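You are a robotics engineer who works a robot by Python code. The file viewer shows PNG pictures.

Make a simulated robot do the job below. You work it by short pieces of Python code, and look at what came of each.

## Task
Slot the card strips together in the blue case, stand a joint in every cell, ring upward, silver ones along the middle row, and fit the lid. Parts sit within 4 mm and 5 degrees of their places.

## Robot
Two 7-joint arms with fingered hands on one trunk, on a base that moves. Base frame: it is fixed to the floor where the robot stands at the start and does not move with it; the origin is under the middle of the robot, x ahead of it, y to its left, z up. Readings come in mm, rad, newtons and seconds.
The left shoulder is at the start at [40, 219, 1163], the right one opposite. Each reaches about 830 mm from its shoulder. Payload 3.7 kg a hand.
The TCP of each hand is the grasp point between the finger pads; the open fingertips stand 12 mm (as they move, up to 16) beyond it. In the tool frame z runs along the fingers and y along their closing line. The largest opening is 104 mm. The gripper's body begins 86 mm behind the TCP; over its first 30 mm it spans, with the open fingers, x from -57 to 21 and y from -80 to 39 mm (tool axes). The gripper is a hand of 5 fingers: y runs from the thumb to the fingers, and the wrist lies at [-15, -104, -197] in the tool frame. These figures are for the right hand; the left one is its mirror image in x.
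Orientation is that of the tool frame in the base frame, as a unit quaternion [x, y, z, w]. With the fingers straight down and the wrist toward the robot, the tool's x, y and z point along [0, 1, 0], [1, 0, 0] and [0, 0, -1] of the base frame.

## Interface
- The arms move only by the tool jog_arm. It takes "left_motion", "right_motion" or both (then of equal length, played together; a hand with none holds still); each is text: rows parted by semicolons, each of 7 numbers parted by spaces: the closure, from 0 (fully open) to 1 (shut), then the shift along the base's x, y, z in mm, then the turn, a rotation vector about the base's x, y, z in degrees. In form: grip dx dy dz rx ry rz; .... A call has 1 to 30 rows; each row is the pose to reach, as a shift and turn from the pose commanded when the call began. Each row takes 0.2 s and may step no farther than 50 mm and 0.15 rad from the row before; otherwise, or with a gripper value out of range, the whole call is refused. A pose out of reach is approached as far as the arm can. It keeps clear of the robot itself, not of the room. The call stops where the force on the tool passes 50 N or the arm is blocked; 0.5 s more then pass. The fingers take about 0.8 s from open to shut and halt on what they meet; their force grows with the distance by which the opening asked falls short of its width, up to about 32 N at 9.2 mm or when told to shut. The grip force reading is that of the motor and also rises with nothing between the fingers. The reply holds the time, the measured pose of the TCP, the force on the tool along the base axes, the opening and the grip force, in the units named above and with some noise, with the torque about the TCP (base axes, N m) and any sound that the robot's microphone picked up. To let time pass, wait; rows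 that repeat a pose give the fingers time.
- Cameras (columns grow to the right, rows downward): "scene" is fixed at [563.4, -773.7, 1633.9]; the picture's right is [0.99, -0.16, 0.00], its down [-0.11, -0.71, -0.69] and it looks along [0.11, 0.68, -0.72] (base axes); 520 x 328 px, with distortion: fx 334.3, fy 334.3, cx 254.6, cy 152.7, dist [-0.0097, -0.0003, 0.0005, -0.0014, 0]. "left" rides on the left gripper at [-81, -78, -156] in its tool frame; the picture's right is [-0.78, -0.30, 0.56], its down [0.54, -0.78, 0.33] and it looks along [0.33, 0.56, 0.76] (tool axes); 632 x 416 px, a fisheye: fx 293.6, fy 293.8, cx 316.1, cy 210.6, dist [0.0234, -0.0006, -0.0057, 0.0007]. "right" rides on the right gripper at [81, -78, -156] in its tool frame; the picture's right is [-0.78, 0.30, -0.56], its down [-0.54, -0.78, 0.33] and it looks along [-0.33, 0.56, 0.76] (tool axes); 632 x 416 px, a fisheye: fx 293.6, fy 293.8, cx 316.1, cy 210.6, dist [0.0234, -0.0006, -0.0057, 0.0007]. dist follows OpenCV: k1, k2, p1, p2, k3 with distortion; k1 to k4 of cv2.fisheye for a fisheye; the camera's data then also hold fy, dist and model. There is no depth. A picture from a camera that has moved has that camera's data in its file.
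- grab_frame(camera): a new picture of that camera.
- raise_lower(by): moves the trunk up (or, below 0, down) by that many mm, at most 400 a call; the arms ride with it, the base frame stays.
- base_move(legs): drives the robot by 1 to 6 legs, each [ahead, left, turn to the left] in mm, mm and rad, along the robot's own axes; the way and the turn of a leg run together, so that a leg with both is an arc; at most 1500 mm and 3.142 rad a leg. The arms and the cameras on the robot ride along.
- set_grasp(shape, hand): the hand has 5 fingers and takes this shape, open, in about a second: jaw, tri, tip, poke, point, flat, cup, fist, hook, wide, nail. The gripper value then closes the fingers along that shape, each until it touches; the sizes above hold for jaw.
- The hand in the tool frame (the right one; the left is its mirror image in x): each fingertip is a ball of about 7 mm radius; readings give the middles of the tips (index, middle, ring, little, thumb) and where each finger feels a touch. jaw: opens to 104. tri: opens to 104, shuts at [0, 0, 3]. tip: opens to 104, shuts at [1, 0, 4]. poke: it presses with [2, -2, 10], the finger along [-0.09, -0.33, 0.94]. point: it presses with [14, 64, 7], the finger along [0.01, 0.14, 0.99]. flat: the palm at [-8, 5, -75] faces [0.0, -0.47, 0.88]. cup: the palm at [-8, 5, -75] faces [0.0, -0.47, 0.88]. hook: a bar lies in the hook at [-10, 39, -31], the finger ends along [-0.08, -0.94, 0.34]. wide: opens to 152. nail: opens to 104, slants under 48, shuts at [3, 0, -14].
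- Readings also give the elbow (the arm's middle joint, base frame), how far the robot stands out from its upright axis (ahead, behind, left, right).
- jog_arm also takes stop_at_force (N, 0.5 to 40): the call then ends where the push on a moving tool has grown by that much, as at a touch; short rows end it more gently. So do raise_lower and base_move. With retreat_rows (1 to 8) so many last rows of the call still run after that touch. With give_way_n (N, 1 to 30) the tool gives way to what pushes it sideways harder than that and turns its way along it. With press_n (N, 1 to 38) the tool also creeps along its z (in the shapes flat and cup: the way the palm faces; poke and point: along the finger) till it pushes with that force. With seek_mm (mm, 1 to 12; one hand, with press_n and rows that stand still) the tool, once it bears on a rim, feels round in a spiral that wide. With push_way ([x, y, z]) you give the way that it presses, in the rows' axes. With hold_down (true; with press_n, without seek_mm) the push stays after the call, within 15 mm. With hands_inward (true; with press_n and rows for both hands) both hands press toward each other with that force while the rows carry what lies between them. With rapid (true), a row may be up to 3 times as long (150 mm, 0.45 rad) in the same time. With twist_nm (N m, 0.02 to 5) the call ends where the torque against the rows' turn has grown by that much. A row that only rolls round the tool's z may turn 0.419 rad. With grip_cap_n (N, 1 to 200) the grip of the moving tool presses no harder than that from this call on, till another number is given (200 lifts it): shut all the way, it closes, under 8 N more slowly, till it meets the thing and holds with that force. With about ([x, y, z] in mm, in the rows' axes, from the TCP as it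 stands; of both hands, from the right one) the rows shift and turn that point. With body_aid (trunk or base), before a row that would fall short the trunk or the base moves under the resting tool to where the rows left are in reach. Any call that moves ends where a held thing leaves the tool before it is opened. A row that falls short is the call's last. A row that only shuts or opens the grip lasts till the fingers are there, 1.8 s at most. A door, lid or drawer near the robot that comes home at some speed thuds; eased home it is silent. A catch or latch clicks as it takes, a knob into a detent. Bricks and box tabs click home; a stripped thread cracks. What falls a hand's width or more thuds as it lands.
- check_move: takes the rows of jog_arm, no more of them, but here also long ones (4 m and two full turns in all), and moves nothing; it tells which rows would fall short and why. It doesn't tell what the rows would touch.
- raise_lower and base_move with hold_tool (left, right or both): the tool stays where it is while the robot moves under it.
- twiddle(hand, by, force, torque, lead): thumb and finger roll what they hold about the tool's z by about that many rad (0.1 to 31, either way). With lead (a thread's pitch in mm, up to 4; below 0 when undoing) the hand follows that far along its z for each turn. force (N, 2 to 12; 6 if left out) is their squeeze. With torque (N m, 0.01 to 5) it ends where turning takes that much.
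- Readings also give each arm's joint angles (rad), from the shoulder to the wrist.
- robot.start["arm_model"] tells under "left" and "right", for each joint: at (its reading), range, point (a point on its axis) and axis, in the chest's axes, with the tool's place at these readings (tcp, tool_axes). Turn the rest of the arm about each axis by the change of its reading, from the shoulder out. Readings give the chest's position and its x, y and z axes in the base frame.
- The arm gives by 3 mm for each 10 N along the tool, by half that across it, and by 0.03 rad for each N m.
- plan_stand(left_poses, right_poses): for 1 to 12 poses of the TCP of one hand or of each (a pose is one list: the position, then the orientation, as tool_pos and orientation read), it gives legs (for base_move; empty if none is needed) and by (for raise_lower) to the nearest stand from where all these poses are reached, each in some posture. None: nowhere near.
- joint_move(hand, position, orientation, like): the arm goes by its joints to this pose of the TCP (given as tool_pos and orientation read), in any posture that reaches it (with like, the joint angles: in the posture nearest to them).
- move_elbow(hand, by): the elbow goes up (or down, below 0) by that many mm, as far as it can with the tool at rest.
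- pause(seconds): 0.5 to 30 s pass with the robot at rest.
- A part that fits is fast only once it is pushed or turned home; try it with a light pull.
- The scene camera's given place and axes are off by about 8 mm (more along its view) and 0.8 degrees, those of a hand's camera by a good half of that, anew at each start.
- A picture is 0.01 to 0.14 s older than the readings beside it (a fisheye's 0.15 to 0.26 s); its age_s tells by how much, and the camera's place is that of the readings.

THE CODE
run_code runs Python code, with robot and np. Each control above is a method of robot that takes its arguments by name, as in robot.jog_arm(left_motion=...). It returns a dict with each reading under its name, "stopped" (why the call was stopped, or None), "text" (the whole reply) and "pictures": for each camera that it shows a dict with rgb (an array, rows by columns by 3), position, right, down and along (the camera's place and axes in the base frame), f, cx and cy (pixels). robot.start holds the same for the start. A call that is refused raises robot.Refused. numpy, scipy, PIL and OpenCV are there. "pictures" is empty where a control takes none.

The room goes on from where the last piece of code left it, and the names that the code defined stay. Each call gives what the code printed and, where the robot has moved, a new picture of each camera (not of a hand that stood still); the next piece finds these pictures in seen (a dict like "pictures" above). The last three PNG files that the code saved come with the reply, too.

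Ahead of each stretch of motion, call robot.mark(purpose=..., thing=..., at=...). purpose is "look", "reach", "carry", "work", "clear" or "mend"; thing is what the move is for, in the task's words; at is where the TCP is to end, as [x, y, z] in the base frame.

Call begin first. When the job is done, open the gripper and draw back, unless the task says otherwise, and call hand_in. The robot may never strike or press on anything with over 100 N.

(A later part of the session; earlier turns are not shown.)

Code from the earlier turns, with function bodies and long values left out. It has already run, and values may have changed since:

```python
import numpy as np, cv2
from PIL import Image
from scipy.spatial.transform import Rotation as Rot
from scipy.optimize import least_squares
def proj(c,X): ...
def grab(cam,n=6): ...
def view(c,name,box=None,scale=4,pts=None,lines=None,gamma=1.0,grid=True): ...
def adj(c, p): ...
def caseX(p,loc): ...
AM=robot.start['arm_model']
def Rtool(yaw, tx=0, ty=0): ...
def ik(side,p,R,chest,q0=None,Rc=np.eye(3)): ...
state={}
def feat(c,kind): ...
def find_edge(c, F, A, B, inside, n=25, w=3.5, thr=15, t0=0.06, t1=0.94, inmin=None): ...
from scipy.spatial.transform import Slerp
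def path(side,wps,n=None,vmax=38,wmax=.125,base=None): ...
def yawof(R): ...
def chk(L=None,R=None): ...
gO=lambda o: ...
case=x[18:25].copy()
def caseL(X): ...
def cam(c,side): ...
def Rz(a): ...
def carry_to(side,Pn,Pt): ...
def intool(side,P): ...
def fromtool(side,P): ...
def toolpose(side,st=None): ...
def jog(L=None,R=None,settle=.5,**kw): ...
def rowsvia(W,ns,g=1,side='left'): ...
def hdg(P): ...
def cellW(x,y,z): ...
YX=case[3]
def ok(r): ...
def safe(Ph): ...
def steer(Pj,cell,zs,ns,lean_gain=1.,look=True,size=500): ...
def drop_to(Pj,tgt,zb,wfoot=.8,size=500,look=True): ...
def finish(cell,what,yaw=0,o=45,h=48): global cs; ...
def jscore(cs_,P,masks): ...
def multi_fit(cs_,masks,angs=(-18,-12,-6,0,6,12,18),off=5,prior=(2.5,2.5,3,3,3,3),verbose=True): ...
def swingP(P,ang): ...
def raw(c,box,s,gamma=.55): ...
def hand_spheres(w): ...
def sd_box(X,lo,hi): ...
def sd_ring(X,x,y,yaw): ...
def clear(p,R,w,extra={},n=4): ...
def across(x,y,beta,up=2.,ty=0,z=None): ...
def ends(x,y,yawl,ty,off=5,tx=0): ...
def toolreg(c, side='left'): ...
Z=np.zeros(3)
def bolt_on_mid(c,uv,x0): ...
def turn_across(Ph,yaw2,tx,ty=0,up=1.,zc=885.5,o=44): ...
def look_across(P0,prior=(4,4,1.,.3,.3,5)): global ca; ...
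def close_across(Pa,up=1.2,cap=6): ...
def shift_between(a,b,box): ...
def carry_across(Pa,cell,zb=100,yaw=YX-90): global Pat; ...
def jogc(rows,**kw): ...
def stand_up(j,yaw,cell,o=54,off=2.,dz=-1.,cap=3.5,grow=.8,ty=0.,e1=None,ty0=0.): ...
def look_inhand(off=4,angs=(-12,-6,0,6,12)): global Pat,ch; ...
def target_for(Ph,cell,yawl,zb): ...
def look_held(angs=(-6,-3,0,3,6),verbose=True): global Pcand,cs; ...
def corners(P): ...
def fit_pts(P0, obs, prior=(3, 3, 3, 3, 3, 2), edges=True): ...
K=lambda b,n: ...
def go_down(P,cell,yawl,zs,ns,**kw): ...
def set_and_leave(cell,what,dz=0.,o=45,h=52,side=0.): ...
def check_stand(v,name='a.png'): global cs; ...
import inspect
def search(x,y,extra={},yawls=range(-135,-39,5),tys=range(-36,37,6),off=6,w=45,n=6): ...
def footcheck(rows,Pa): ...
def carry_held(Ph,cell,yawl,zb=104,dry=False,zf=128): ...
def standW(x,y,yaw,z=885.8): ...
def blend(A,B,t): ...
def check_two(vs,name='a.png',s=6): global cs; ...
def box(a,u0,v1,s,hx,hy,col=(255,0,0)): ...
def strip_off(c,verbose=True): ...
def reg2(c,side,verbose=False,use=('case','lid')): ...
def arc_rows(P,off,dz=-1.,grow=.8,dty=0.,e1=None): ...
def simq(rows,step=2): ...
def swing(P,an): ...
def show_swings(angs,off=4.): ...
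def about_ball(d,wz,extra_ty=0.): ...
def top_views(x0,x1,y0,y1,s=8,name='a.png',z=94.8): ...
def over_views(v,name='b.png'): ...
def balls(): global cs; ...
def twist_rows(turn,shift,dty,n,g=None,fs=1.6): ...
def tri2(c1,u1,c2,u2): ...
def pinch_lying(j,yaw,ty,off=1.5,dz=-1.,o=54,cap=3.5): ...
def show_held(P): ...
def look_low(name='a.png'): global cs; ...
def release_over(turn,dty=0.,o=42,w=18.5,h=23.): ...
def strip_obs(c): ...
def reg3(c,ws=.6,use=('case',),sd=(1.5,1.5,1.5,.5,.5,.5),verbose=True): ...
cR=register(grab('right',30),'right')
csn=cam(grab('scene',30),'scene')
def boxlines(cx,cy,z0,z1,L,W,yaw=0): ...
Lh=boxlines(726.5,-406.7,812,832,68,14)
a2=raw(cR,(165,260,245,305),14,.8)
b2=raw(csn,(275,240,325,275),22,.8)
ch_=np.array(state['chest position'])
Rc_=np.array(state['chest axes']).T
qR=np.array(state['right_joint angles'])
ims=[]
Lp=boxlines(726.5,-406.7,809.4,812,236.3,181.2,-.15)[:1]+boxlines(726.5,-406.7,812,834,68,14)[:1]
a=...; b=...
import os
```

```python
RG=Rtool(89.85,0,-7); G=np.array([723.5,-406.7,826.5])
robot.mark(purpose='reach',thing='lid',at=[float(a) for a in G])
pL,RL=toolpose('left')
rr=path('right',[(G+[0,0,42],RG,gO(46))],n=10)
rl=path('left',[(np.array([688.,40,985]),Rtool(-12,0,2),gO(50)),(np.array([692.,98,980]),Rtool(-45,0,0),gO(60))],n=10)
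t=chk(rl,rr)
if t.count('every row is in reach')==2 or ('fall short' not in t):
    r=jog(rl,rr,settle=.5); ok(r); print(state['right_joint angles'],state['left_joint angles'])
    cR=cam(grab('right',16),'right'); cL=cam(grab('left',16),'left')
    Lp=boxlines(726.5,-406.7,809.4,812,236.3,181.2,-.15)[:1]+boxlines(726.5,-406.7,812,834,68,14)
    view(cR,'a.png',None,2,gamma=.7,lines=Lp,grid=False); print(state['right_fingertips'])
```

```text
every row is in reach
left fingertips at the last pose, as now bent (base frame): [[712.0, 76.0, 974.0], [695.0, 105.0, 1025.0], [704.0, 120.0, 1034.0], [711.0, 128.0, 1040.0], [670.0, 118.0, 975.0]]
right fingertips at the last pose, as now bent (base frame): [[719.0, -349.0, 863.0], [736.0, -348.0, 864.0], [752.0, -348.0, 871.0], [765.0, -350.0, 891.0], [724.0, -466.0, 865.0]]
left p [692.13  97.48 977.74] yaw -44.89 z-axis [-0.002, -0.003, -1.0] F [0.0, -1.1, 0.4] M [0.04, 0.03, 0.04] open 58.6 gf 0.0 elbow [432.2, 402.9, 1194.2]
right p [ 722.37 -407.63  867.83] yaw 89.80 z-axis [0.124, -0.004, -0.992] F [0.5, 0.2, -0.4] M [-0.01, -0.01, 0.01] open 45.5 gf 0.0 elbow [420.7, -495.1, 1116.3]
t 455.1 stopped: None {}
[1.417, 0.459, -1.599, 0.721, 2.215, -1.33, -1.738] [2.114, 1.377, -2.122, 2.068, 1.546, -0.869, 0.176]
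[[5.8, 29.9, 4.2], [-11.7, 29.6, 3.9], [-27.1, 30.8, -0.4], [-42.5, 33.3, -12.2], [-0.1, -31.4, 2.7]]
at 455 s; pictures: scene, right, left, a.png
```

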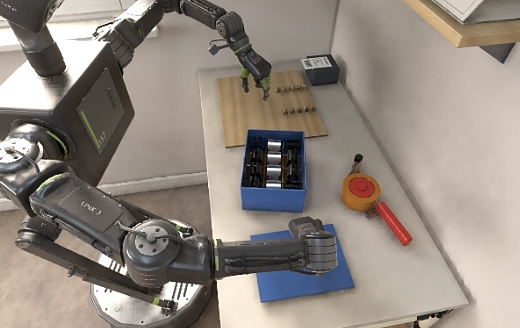

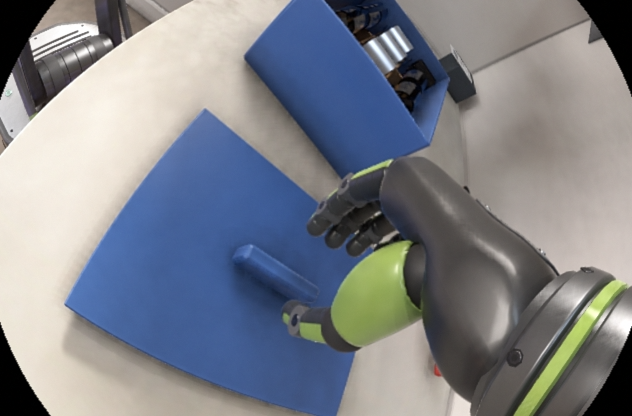

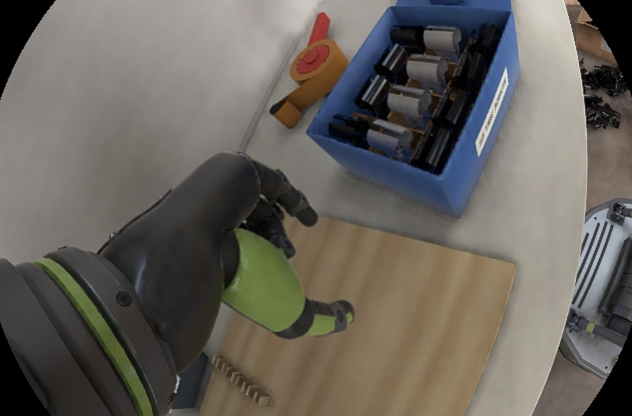

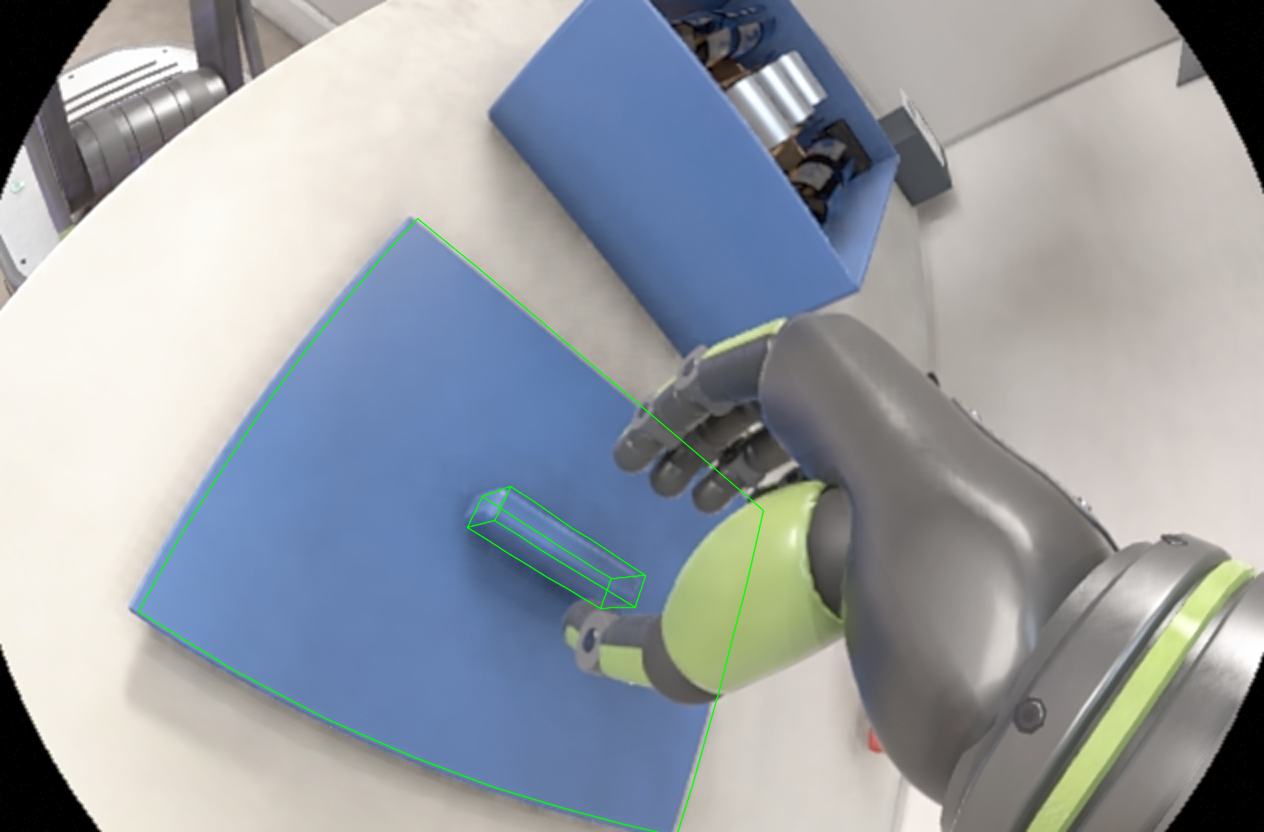

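```python
LD=np.array([236.3,181.2]); LT=2.5
def lidpt(P,s): return P[0]+P[1]@np.array(s,float)
def lid_edges(c,P,w,dims=LD,inmin=lambda i,o:i>25 and o<8):
    F=feat(c,'blue'); out=[]; hx,hy=dims/2; ctr=P[0]
    for k,(a,b) in enumerate((((-1,-1),(1,-1)),((1,-1),(1,1)),((1,1),(-1,1)),((-1,1),(-1,-1)))):
        m=(np.array(a)+b)/2; nrm=P[1]@np.array([*m,0]); mid=lidpt(P,[m[0]*hx,m[1]*hy,0]); z=-LT if (c['position']-mid)@nrm>0 else 0.
        A=[a[0]*hx,a[1]*hy,z]; B=[b[0]*hx,b[1]*hy,z]
        e=find_edge(c,F,lidpt(P,A),lidpt(P,B),ctr,n=30,w=w,inmin=inmin)
        if len(e)>=3: out.append((k,a,b,z,np.array([q[0] for q in e]),np.array([q[1] for q in e]),np.array([q[2] for q in e])))
    return out
def lidmod(P,v): return (P[0]+v[:3],Rot.from_rotvec(np.radians(v[3:6])).as_matrix()@P[1])
def lidfit(cams,P0,prior=(4,4,2,.3,.3,2),dsd=.01,ws=(5,3,2)):
    v=np.zeros(8)
    for w in ws:
        Es=[lid_edges(c,lidmod(P0,v),w if c['model']=='fisheye' else max(1.5,w*.5),LD+v[6:]) for c in cams]
        def res(v):
            P=lidmod(P0,v); hx,hy=(LD+v[6:])/2; r=[]
            for c,E in zip(cams,Es):
                for k,a,b,z,ts,uv,nr in E:
                    A=lidpt(P,[a[0]*hx,a[1]*hy,z]); B=lidpt(P,[b[0]*hx,b[1]*hy,z]); r.append(((proj(c,A+ts[:,None]*(B-A))-uv)*nr).sum(1))
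            return r
        v=least_squares(lambda v:np.concatenate([x/.7 for x in res(v)]+[v[:6]/np.array(prior),v[6:]/dsd]),v,loss='soft_l1').x
    print('v',v.round(2),[(e[0],len(r),round(r.mean(),2),round(r.std(),2)) for e,r in zip(sum(Es,[]),res(v))]); return lidmod(P0,v)
P0=(np.array([726.5,-406.7,812.]),Rz(-.15))
Pl=lidfit([cR],P0); print(Pl[0]); Pl2=lidfit([cR],P0,prior=(4,4,.3,.5,.5,2),dsd=3)
```

```text
v [-3.35 -1.71 -0.04  0.09 -0.05 -0.09 -0.    0.  ] [(0, 24, np.float64(-0.01), np.float64(0.1)), (1, 11, np.float64(0.02), np.float64(0.04)), (2, 19, np.float64(-0.01), np.float64(0.08)), (3, 30, np.float64(-0.0), np.float64(0.09))]
[ 723.15 -408.41  811.96]
v [-3.45 -1.7  -0.01  0.08 -0.12 -0.09 -0.18  0.03] [(0, 24, np.float64(-0.01), np.float64(0.09)), (1, 11, np.float64(0.01), np.float64(0.04)), (2, 19, np.float64(0.0), np.float64(0.07)), (3, 30, np.float64(-0.01), np.float64(0.09))]
at 455 s; pictures: none, as the robot has not moved
```

```python
G=np.array([Pl[0][0]-3.,Pl[0][1]+.3,826.3]); RG=Rtool(89.8,0,-7)
rows=rowsvia([(G+[0,0,14],RG),(G,RG)],[2,2],g=gO(40),side='right'); g,d,w=rows[-1]
r=jog(None,rows+[(1.0,d,w)],grip_cap_n=22,settle=.3); ok(r)
print(state['right_fingertips'])
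cR=cam(grab('right',16),'right'); Pg=lidfit([cR],Pl,prior=(3,3,.5,.5,.5,2)); Lat=intool('right',Pg); print(Lat[0].round(1),Pg[0].round(1))
```

```text
right p [ 722.42 -406.78  826.38] yaw 89.81 z-axis [0.121, 0.003, -0.993] F [0.1, 0.3, 0.0] M [0.01, 0.02, 0.0] open 11.0 gf 19.2 elbow [427.1, -480.5, 1091.8]
t 458.0 stopped: None {'right_touch': [[5.6, 4.3, 4.9], None, None, None, [0.4, -9.4, 2.6]]}
[[5.5, 9.6, 4.0], [-11.4, 11.7, 4.8], [-26.7, 11.0, 0.5], [-42.3, 6.1, -11.4], [-0.3, -16.5, 2.7]]
v [ 1.75 -0.05 -1.53 -0.    0.01 -0.04 -0.   -0.  ] [(0, 16, np.float64(0.0), np.float64(0.13)), (1, 15, np.float64(0.04), np.float64(0.05)), (2, 17, np.float64(0.02), np.float64(0.1)), (3, 30, np.float64(0.0), np.float64(0.07))]
[-0.5 -1.7 16.1] [ 724.9 -408.5  810.4]
at 458 s; pictures: scene, right
```

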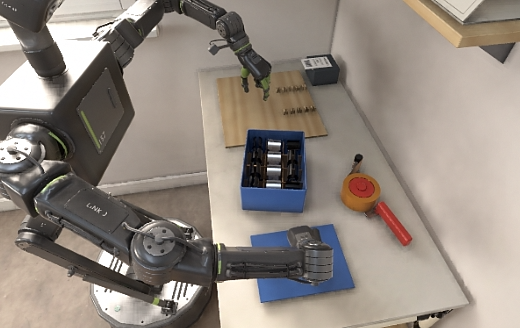

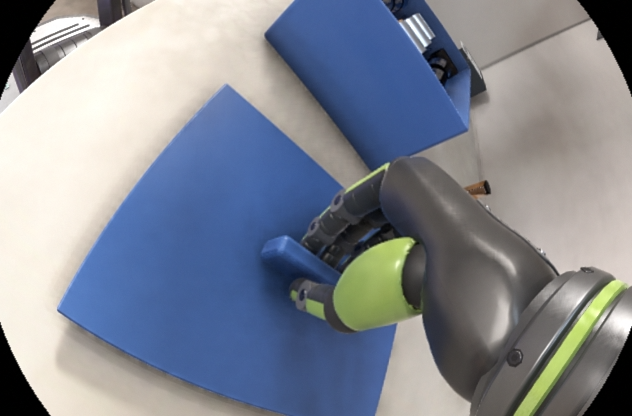

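```python
robot.mark(purpose='carry',thing='lid',at=[float(a) for a in cellW(0,0,128)])
r=jog(None,[(1.0,np.array([0,0,z_]),Z) for z_ in(5,18,40,58,64)],settle=.5); ok(r)
cR=cam(grab('right',16),'right'); Pg=lidfit([cR],fromtool('right',Lat),prior=(4,4,3,4,4,4),ws=(10,6,3,2)); Lat=intool('right',Pg)
print(Lat[0].round(1),Pg[0].round(1),np.degrees(Rot.from_matrix(Pg[1]).as_rotvec()).round(2),state['right_fingertips'])
def lidlines(P,z=0,dims=LD):
    hx,hy=dims/2; return [np.array([lidpt(P,[a*hx,b*hy,z]) for a,b in((-1,-1),(1,-1),(1,1),(-1,1),(-1,-1))])]
view(cR,'a.png',None,2,gamma=.7,lines=lidlines(Pg),grid=False);
```

```text
right p [ 719.96 -405.34  889.05] yaw 89.79 z-axis [0.122, 0.004, -0.993] F [-0.3, -0.1, -1.5] M [-0.02, -0.02, 0.03] open 8.6 gf 22.0 elbow [415.5, -498.9, 1126.2]
t 459.6 stopped: None {'right_touch': [[5.3, 7.9, 3.2], [-11.3, 5.7, 3.5], [-27.0, 3.9, -0.6], None, [1.4, -7.5, 2.8]]}
v [-0.62  1.34 -0.02 -0.3  -1.29 -7.39  0.   -0.  ] [(0, 18, np.float64(-0.0), np.float64(0.13)), (1, 16, np.float64(0.0), np.float64(0.1)), (3, 30, np.float64(-0.01), np.float64(0.08))]
[ 0.1 -0.4 16.1] [ 721.8 -405.7  873.1] [-0.15 -1.38 -7.69] [[4.9, 11.5, 3.1], [-10.8, 10.6, 2.3], [-27.0, 9.1, -0.2], [-42.6, 8.2, -11.9], [0.6, -11.7, 1.8]]
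at 460 s; pictures: scene, right, a.png
```

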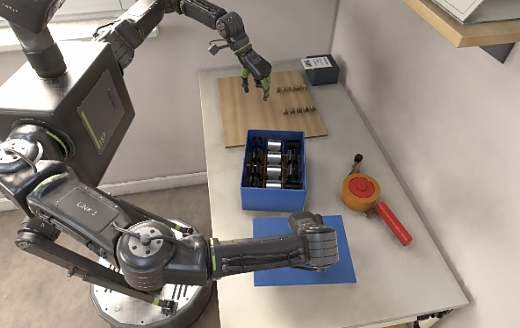

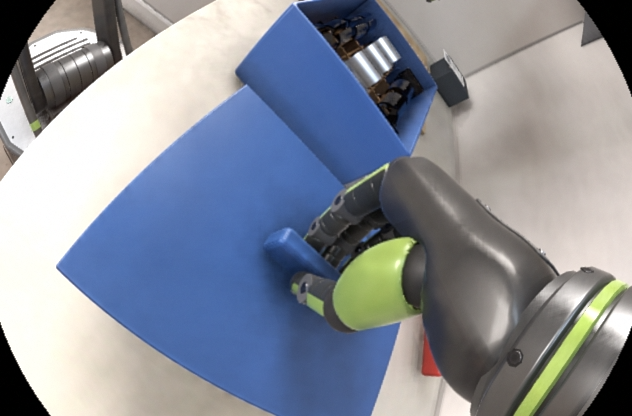

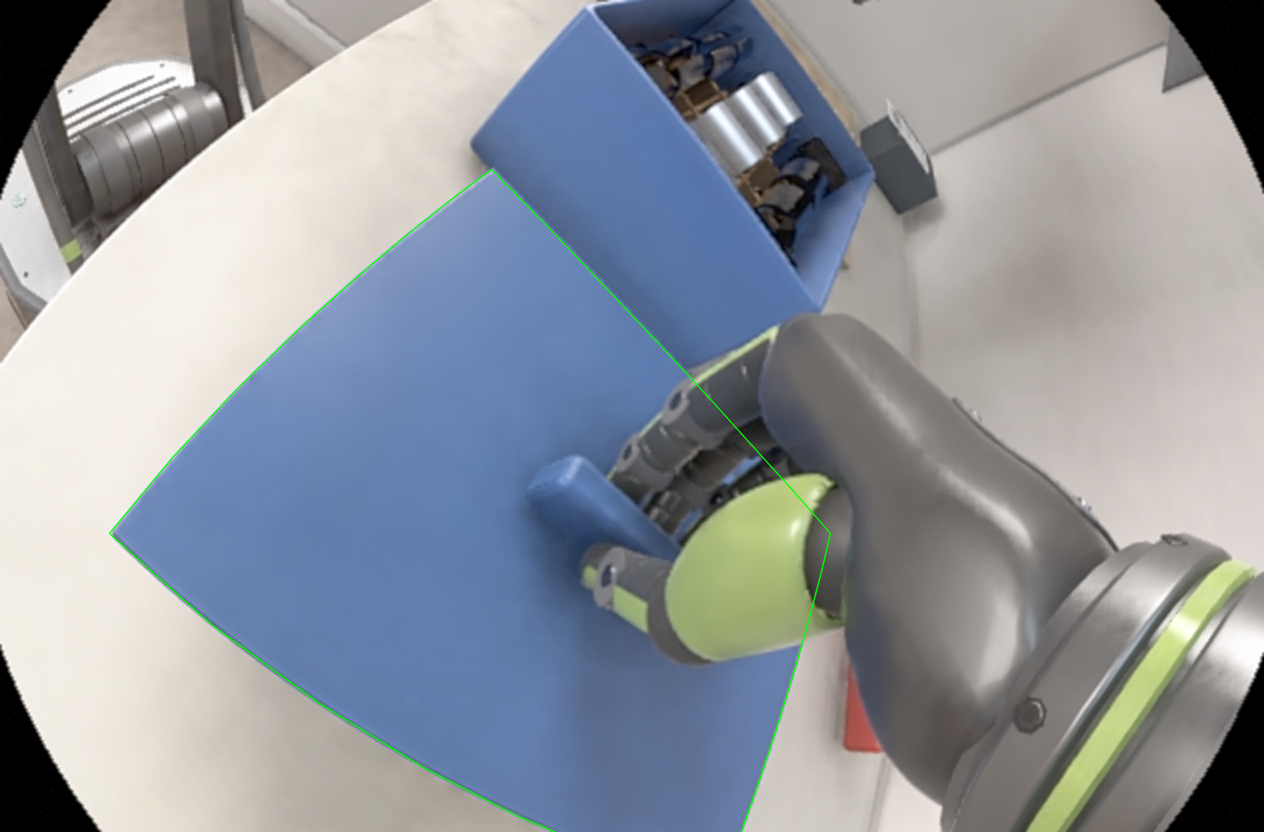

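```python
ZS=110.2+2.5
def lid_target(h,dx=0,dy=0,dyaw=0): return (cellW(dx,dy,ZS+h),Rz(YX-90+dyaw))
p,R=toolpose('right'); T,Rt=carry_to('right',Pg,lid_target(19)); sl=Slerp([0,1],Rot.from_matrix([R,Rt])); zc=T[2]+18
q=lambda t,z:np.array([*(p+(T-p)*t)[:2],z])
wp=[(q(.02,p[2]+40),sl(.01).as_matrix(),1),(q(.07,zc-8),sl(.07).as_matrix(),1),(q(.2,zc),sl(.25).as_matrix(),1),(q(.92,zc),sl(.96).as_matrix(),1),(T,Rt,1)]
rows=path('right',wp,vmax=32,wmax=.115); print(len(rows),yawof(Rt))
m=99
for g,d,w in rows:
    Rn=Rot.from_rotvec(np.radians(w)).as_matrix()@R; P=(p+d+Rn@Lat[0],Rn@Lat[1])
    X=caseL(np.array([lidpt(P,[a*118,b*90.6,-9]) for a in np.linspace(-1,1,21) for b in np.linspace(-1,1,15)]))
    m=min(m,sd_box(X,(-89.4,-117,0),(89.4,117,110.2)).min())
print('clearance',m); t=chk(None,rows)
if m>8 and 'fall short' not in t:
    r=jog(None,rows,settle=.7); ok(r); print(state['right_joint angles'])
    cR=cam(grab('right',16),'right'); cL=cam(grab('left',16),'left'); csn=cam(grab('scene',20),'scene')
    Pg=lidfit([cR],fromtool('right',Lat),prior=(2,2,1,2,2,2)); Lat=intool('right',Pg); print(Lat[0].round(1),caseL(Pg[0]).round(1),np.degrees(Rot.from_matrix(Pg[1]@Rz(YX-90).T).as_rotvec()).round(2))
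    view(cR,'a.png',None,2,gamma=.7,lines=lidlines(Pg),grid=False); view(cL,'b.png',(290,0,560,230),5,gamma=.6,lines=lidlines(Pg),grid=False)
```

```text
18 -5.548633832256238
clearance 12.499999999999929
every row is in reach
right fingertips at the last pose, as now bent (base frame): [[726.0, -127.0, 948.0], [723.0, -143.0, 951.0], [720.0, -158.0, 955.0], [717.0, -173.0, 969.0], [701.0, -129.0, 950.0]]
right p [ 713.17 -130.79  953.31] yaw -5.70 z-axis [-0.005, -0.101, -0.995] F [-0.1, -0.3, -1.4] M [-0.01, 0.01, 0.02] open 8.1 gf 21.9 elbow [473.2, -351.2, 1259.3]
t 463.7 stopped: None {'right_touch': [[5.6, 7.0, 4.2], [-10.9, 5.8, 2.3], [-26.8, 5.5, -0.1], None, [-0.8, -7.1, 3.2]]}
[1.913, -0.021, -2.019, 1.52, 1.243, -1.121, 1.503]
v [-0.77 -0.87  0.26  0.46 -0.76  2.75 -0.    0.  ] [(0, 17, np.float64(-0.12), np.float64(0.53)), (1, 15, np.float64(0.05), np.float64(0.2)), (2, 16, np.float64(-0.07), np.float64(0.24)), (3, 29, np.float64(-0.07), np.float64(0.55))]
[-0.9 -1.1 15.9] [[  2.   -2.5 133.2]] [ 0.32 -0.54  2.6 ]
at 464 s; pictures: scene, right, a.png, b.png
```

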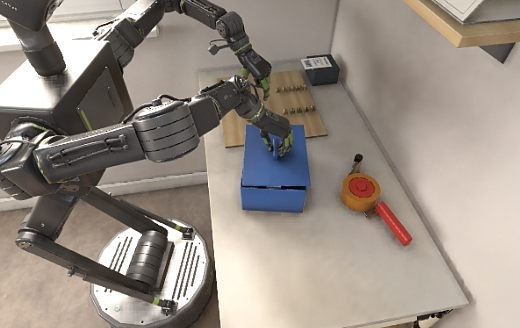

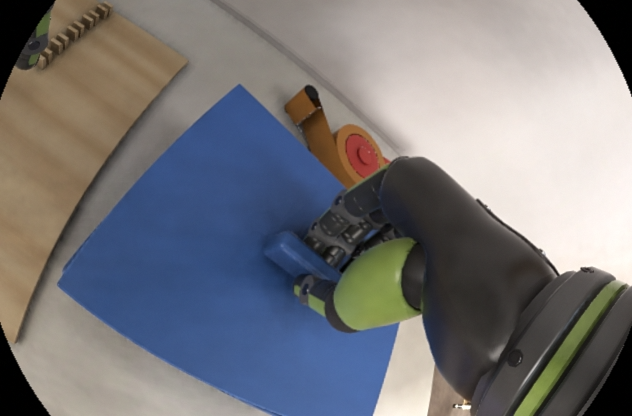

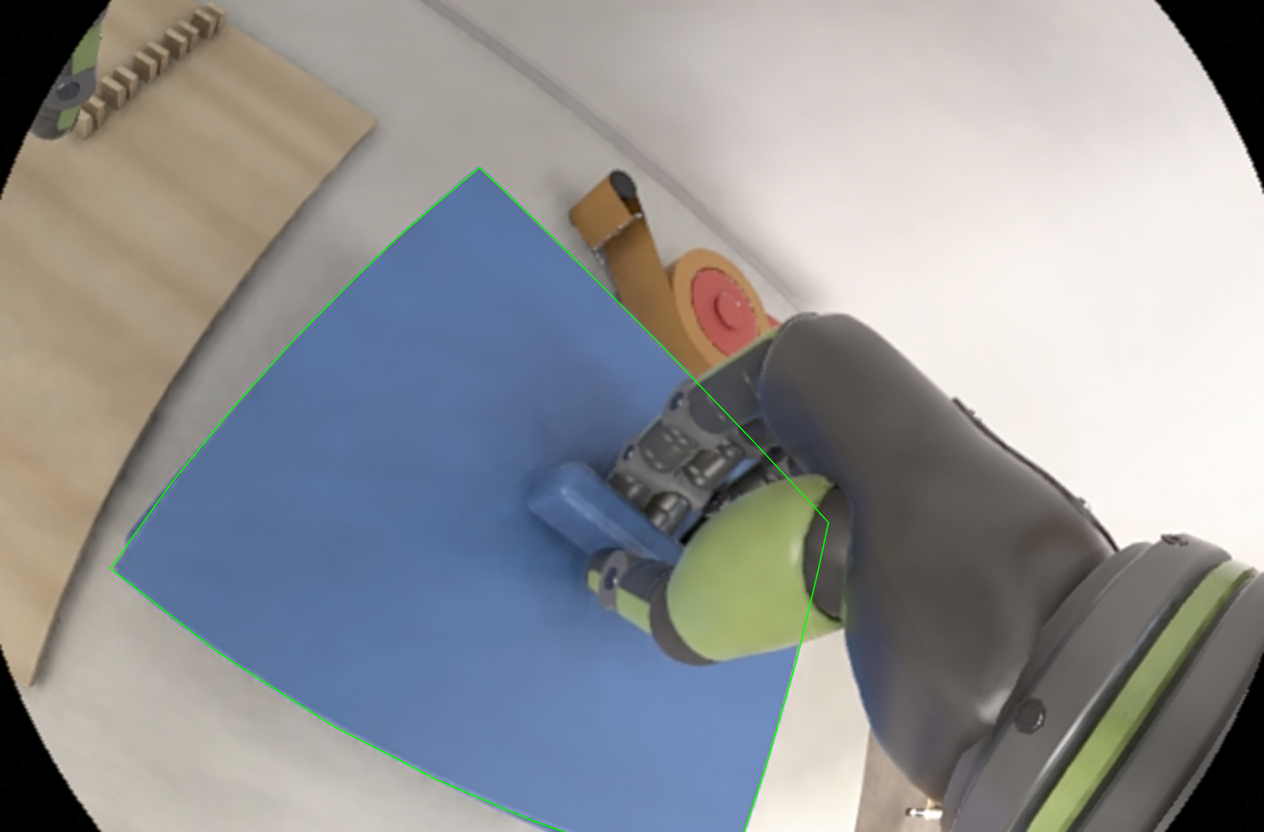

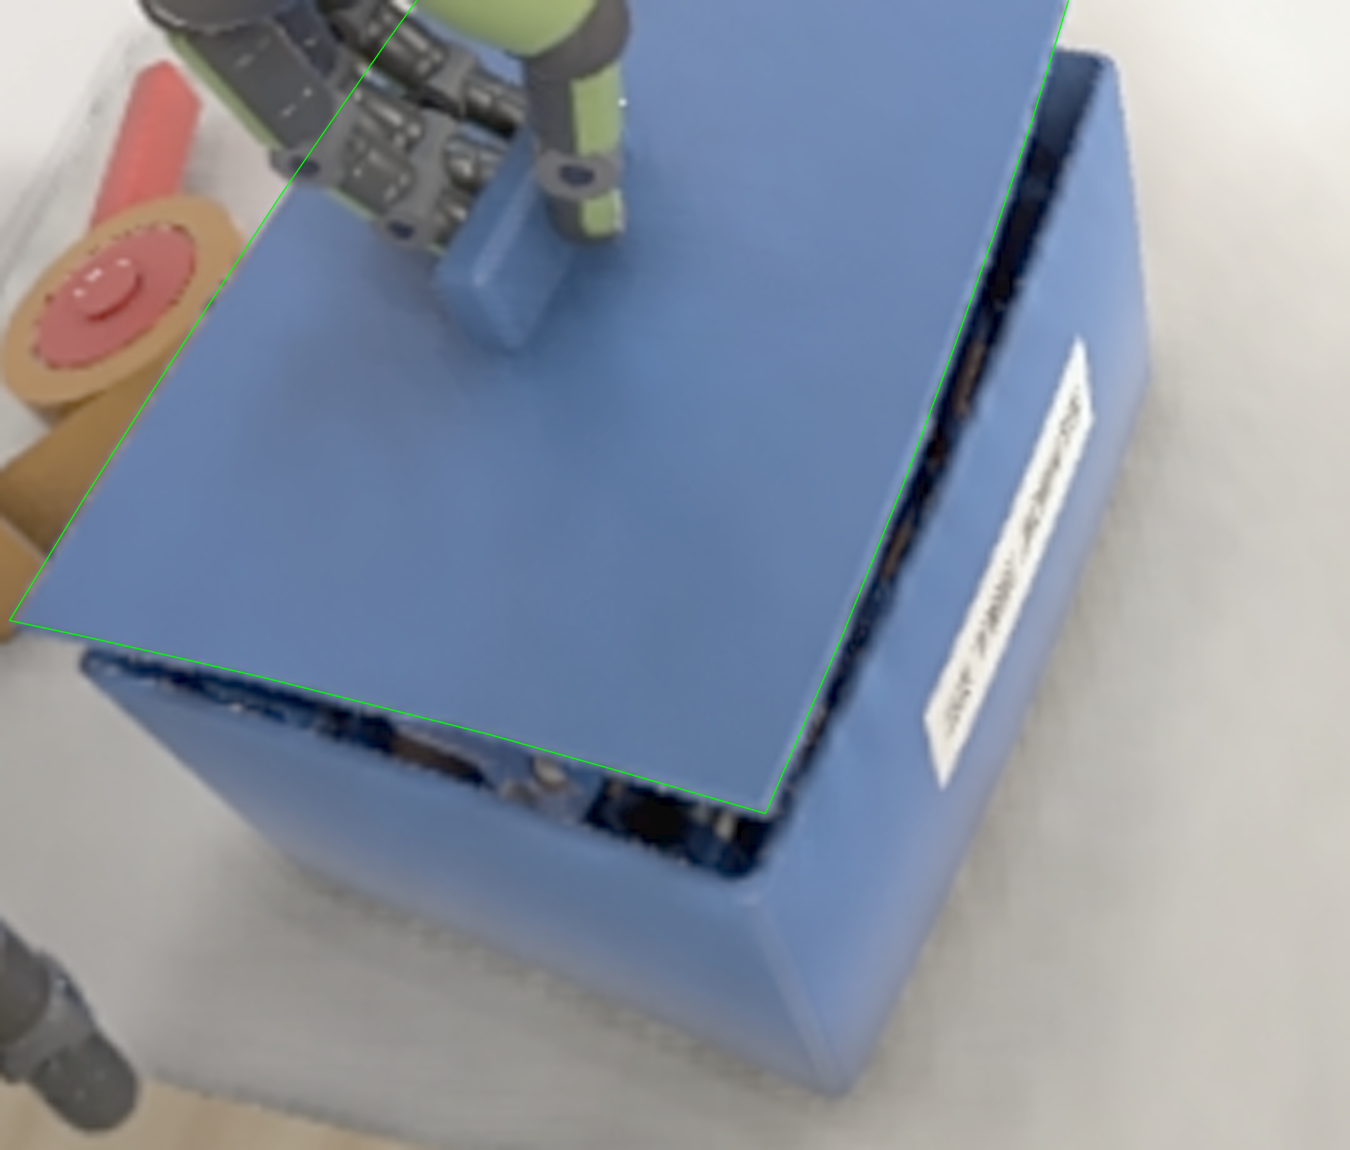

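```python
def cpt(s): return caseX(case,np.array(s,float))[0]
def edges_for(c,P,w,which):
    Fb=feat(c,'blue'); Fl=c['rgb'][...,2].astype(float); out=[]; cp=c['position']; lc=caseL(cp).ravel()
    def add(kind,tag,A,B,F,inside,inmin,n=26,thr=15):
        W=(lambda s:lidpt(P,s)) if kind=='lid' else cpt
        e=find_edge(c,F,W(A),W(B),W(inside),n=n,w=w,inmin=inmin,thr=thr)
        if len(e)>=4: out.append((kind,tag,np.array(A,float),np.array(B,float),np.array([q[0] for q in e]),np.array([q[1] for q in e]),np.array([q[2] for q in e])))
    blue=lambda i,o:i>25 and o<8; dark=lambda i,o:i>70 and o<.62*i
    hx,hy=LD/2
    for k,(a,b) in enumerate((((-1,-1),(1,-1)),((1,-1),(1,1)),((1,1),(-1,1)),((-1,1),(-1,-1)))):
        m=(np.array(a)+b)/2; nrm=P[1]@np.array([*m,0]); near=(cp-lidpt(P,[m[0]*hx,m[1]*hy,0]))@nrm>0; z=-LT if near else 0.
        A=[a[0]*hx,a[1]*hy,z]; B=[b[0]*hx,b[1]*hy,z]
        if near and which!='right': add('lid',k,A,B,Fl,[0,0,0],dark)
        else: add('lid',k,A,B,Fb,[0,0,0],blue)
    if which!='right':
        X,Y,H=89.4,116.85,110.2
        for sx,sy in((1,0),(-1,0),(0,1),(0,-1)):
            if lc[0]*sx+lc[1]*sy>(X if sx else Y):
                if sx: add('case',('bot',sx,sy),[sx*X,-Y,0],[sx*X,Y,0],Fb,[sx*X,0,50],blue); add('case',('rim',sx,sy),[sx*85.5,-108,H],[sx*85.5,108,H],Fl,[sx*X,0,50],dark)
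                else: add('case',('bot',sx,sy),[-X,sy*Y,0],[X,sy*Y,0],Fb,[0,sy*Y,50],blue); add('case',('rim',sx,sy),[-81,sy*112.5,H],[81,sy*112.5,H],Fl,[0,sy*Y,50],dark)
        for sx in(-1,1):
            for sy in(-1,1):
                if (lc[0]*sx>X)!=(lc[1]*sy>Y): add('case',('vert',sx,sy),[sx*(X-.6),sy*(Y-.6),0],[sx*(X-.6),sy*(Y-.6),H-6],Fb,[0,0,50],blue,n=12)
    return out
def bundle(cams,P0,verbose=True,prior=(4,4,3,2,2,3)):
    names=list(cams); v=np.zeros(6+6*len(names)); SD={'left':[1.5]*3+[.4]*3,'right':[1.5]*3+[.3]*3,'scene':[1.]*3+[.08]*3}
    sd=np.concatenate([prior]+[SD[n] for n in names])
    for w in(4,2.5,2):
        Es={n:edges_for(adj(cams[n],v[6+6*i:12+6*i]),lidmod(P0,v),w if n!='scene' else max(1.5,w*.5),n) for i,n in enumerate(names)}
        def res(v):
            P=lidmod(P0,v); r=[]
            for i,n in enumerate(names):
                c=adj(cams[n],v[6+6*i:12+6*i])
                for kind,tag,A,B,ts,uv,nr in Es[n]:
                    W=(lambda s:lidpt(P,s)) if kind=='lid' else cpt; a,b=W(A),W(B); r.append(((proj(c,a+ts[:,None]*(b-a))-uv)*nr).sum(1))
            return r
        s=least_squares(lambda v:np.concatenate([x/.8 for x in res(v)]+[v/sd]),v,loss='soft_l1'); v=s.x
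    P=lidmod(P0,v); cov=np.linalg.inv(s.jac.T@s.jac)
    if verbose:
        tags=[(n,e[0],e[1]) for n in names for e in Es[n]]
        for t,r in zip(tags,res(v)): print('  ',t,len(r),r.mean().round(2),r.std().round(2))
        print(v[6:].round(2))
    rv=Rz(-YX)@np.degrees(Rot.from_matrix(P[1]@Rz(YX-90).T).as_rotvec())
    print('lid in case frame',caseL(P[0]).ravel().round(1),'rot',rv.round(2),'sd',np.sqrt(np.diag(cov))[:6].round(2))
    return P,{n:adj(cams[n],v[6+6*i:12+6*i]) for i,n in enumerate(names)}
Pb,CC=bundle({'left':cL,'right':cR,'scene':csn},Pg)
rim=[np.array([cpt([a*89.4,b*116.85,110.2]) for a,b in((-1,-1),(1,-1),(1,1),(-1,1),(-1,-1))])]
view(CC['left'],'a.png',(290,0,560,230),5,gamma=.6,lines=lidlines(Pb)+rim,grid=False); view(CC['scene'],'b.png',(230,115,325,220),10,gamma=.6,lines=lidlines(Pb)+rim,grid=False);
```

```text
('left', 'lid', 0) 23 0.15 0.18
   ('left', 'lid', 2) 16 0.05 0.16
   ('left', 'lid', 3) 23 0.0 0.39
   ('left', 'case', ('bot', -1, 0)) 25 0.37 0.11
   ('left', 'case', ('rim', -1, 0)) 26 0.33 0.35
   ('left', 'case', ('rim', 0, 1)) 22 0.11 0.33
   ('left', 'case', ('vert', -1, -1)) 12 -0.4 0.2
   ('left', 'case', ('vert', 1, 1)) 8 0.15 0.06
   ('right', 'lid', 0) 15 -0.19 0.66
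   ('right', 'lid', 1) 13 0.1 0.1
   ('right', 'lid', 2) 14 -0.12 0.45
   ('right', 'lid', 3) 25 -0.04 0.51
   ('scene', 'lid', 0) 26 -0.23 0.41
   ('scene', 'lid', 1) 24 -0.04 0.43
   ('scene', 'lid', 2) 26 0.14 0.06
   ('scene', 'lid', 3) 8 0.23 0.5
   ('scene', 'case', ('bot', 0, -1)) 26 0.6 0.07
   ('scene', 'case', ('rim', 0, -1)) 21 0.82 0.34
   ('scene', 'case', ('vert', -1, -1)) 11 0.29 0.1
   ('scene', 'case', ('vert', 1, -1)) 11 -0.4 0.08
[-4.04 -5.98 -2.82 -0.67  0.43  0.13  2.38 -0.8  -0.09 -0.09 -0.02 -0.3   0.39 -1.14 -0.52  0.02  0.04  0.11]
lid in case frame [  3.4  -4.1 135.6] rot [0.71 0.51 2.84] sd [0.33 0.4  0.58 0.27 0.28 0.15]
at 464 s; pictures: a.png, b.png
```

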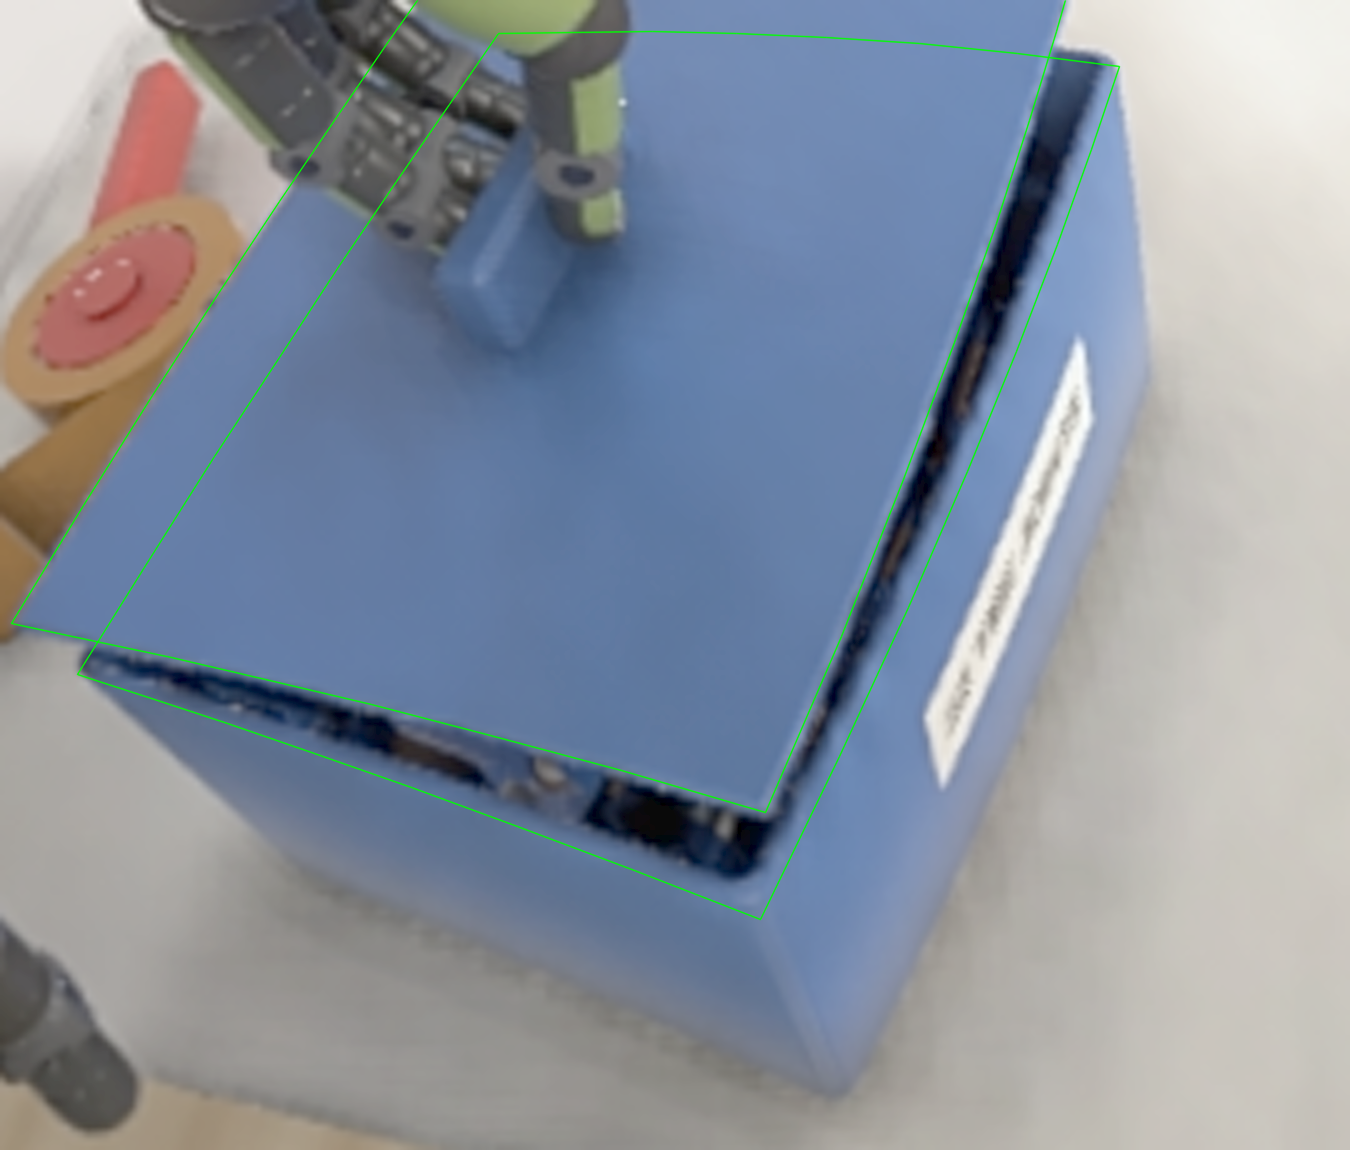

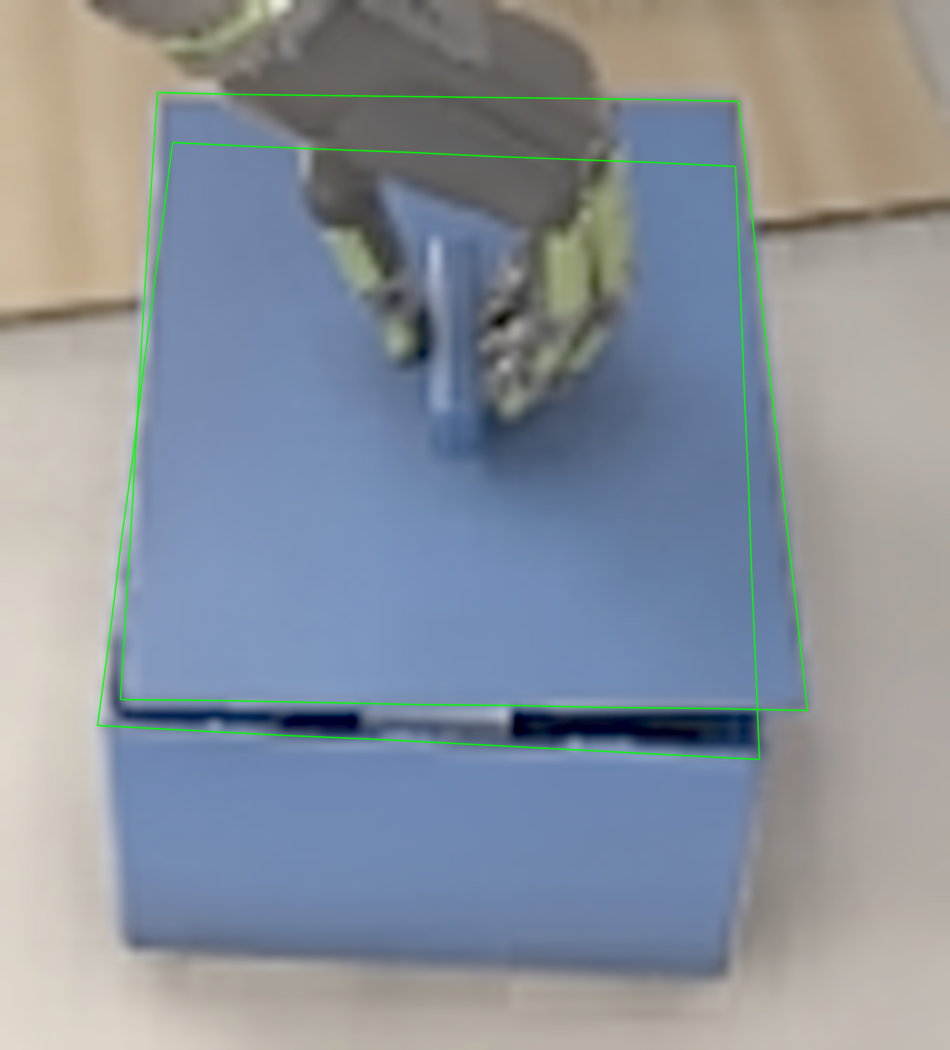

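```python
src=inspect.getsource(bundle).replace("SD={'left':[1.5]*3+[.4]*3,'right':[1.5]*3+[.3]*3,'scene':[1.]*3+[.08]*3}","SD=SDB"); exec(src)
SDB={'left':[3]*3+[.5]*3,'right':[2.5]*3+[.3]*3,'scene':[3.]*3+[.1]*3}
Pb,CC=bundle({'left':cL,'right':cR,'scene':csn},Pg)
_=bundle({'left':cL,'scene':csn},Pg,False); _=bundle({'right':cR,'scene':csn},Pg,False); _=bundle({'left':cL,'right':cR},Pg,False)
print(state['robot x, y, heading'])
```

```text
('left', 'lid', 0) 23 0.12 0.18
   ('left', 'lid', 2) 16 0.07 0.18
   ('left', 'lid', 3) 23 0.0 0.4
   ('left', 'case', ('bot', -1, 0)) 25 0.33 0.12
   ('left', 'case', ('rim', -1, 0)) 26 0.24 0.33
   ('left', 'case', ('rim', 0, 1)) 23 0.06 0.33
   ('left', 'case', ('vert', -1, -1)) 12 -0.47 0.2
   ('left', 'case', ('vert', 1, 1)) 9 -0.02 0.06
   ('right', 'lid', 0) 15 -0.18 0.65
   ('right', 'lid', 1) 13 0.09 0.07
   ('right', 'lid', 2) 14 -0.12 0.43
   ('right', 'lid', 3) 25 -0.03 0.51
   ('scene', 'lid', 0) 26 -0.27 0.42
   ('scene', 'lid', 1) 24 -0.02 0.42
   ('scene', 'lid', 2) 26 0.04 0.06
   ('scene', 'lid', 3) 8 0.19 0.48
   ('scene', 'case', ('bot', 0, -1)) 26 0.65 0.06
   ('scene', 'case', ('rim', 0, -1)) 24 0.73 0.37
   ('scene', 'case', ('vert', -1, -1)) 11 0.16 0.08
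   ('scene', 'case', ('vert', 1, -1)) 11 -0.4 0.09
[-4.49 -6.38 -3.56 -0.74  0.43  0.18  2.99 -1.12 -0.6  -0.12 -0.11 -0.29  0.88 -3.35 -2.95 -0.07  0.    0.2 ]
lid in case frame [  3.3  -3.9 136.2] rot [0.72 0.52 2.82] sd [0.35 0.42 0.64 0.28 0.29 0.16]
lid in case frame [  3.1  -3.8 136.4] rot [0.77 0.95 2.83] sd [0.36 0.45 0.67 0.35 0.36 0.18]
lid in case frame [  1.5  -3.2 134.2] rot [ 0.34 -0.66  2.61] sd [0.68 1.35 1.59 0.34 0.39 0.23]
lid in case frame [  4.6  -4.6 134. ] rot [0.93 0.38 2.91] sd [0.63 0.74 1.39 0.34 0.35 0.18]
[188.9, -86.4, -0.253]
at 464 s; pictures: none, as the robot has not moved
```

```python
Pe=(cellW(3.0,-3.7,135.5),Rot.from_rotvec(Rz(YX)@np.radians([.55,.2,2.8])).as_matrix()@Rz(YX-90))
Ws=[carry_to('right',Pe,lid_target(h)) for h in(15,9.5)]
r=jog(None,rowsvia(Ws,(2,2),side='right'),settle=.6); ok(r)
def look_lid(P0):
    global cR,cL,csn,CC
    cR=cam(grab('right',16),'right'); cL=cam(grab('left',20),'left'); csn=cam(grab('scene',24),'scene')
    cL=adj(cL,VL)
    Pb,CC=bundle({'left':cL,'right':cR,'scene':csn},P0,prior=(3,3,2,1,1,2))
    view(CC['left'],'a.png',(290,0,560,230),5,gamma=.6,grid=False); view(CC['scene'],'b.png',(230,115,325,220),10,gamma=.6,lines=lidlines(Pb)+rim,grid=False); return Pb
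VL=np.array([-4.3,-6.2,-3.2,-.7,.43,.15]); SDB['left']=[2]*3+[.4]*3
Pb=look_lid(lid_target(9.5))
```

```text
right p [ 711.69 -125.53  938.71] yaw -8.23 z-axis [-0.009, -0.108, -0.994] F [-0.4, 0.6, -1.5] M [0.02, 0.0, 0.01] open 8.1 gf 21.8 elbow [482.1, -355.4, 1231.7]
t 465.0 stopped: None {'right_touch': [[6.2, 7.4, 3.4], [-11.1, 5.3, 2.7], [-26.7, 4.7, 0.4], None, [-1.5, -6.6, 2.3]]}
   ('left', 'lid', 2) 14 -0.01 0.19
   ('left', 'case', ('bot', -1, 0)) 25 0.04 0.08
   ('left', 'case', ('vert', -1, -1)) 12 -0.14 0.25
   ('left', 'case', ('vert', 1, 1)) 9 -0.06 0.07
   ('right', 'lid', 0) 15 -0.01 0.08
   ('right', 'lid', 1) 13 0.05 0.1
   ('right', 'lid', 2) 14 -0.04 0.19
   ('right', 'lid', 3) 26 0.01 0.08
   ('scene', 'lid', 0) 26 0.03 0.06
   ('scene', 'lid', 1) 16 0.06 0.22
   ('scene', 'lid', 2) 26 0.04 0.06
   ('scene', 'lid', 3) 8 0.19 0.44
   ('scene', 'case', ('bot', 0, -1)) 26 0.19 0.1
   ('scene', 'case', ('rim', 0, -1)) 6 1.2 0.07
   ('scene', 'case', ('vert', -1, -1)) 12 -0.13 0.13
   ('scene', 'case', ('vert', 1, -1)) 12 -0.16 0.06
[ 2.04 -0.22  1.82 -0.14  0.02 -0.06  1.45  0.02 -1.18 -0.05  0.07 -0.02 -0.22 -0.7  -1.77 -0.01  0.    0.01]
lid in case frame [ -0.6   1.2 120.5] rot [ 0.15 -0.52  0.39] sd [0.64 1.11 1.15 0.32 0.37 0.21]
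at 465 s; pictures: scene, right, a.png, b.png
```

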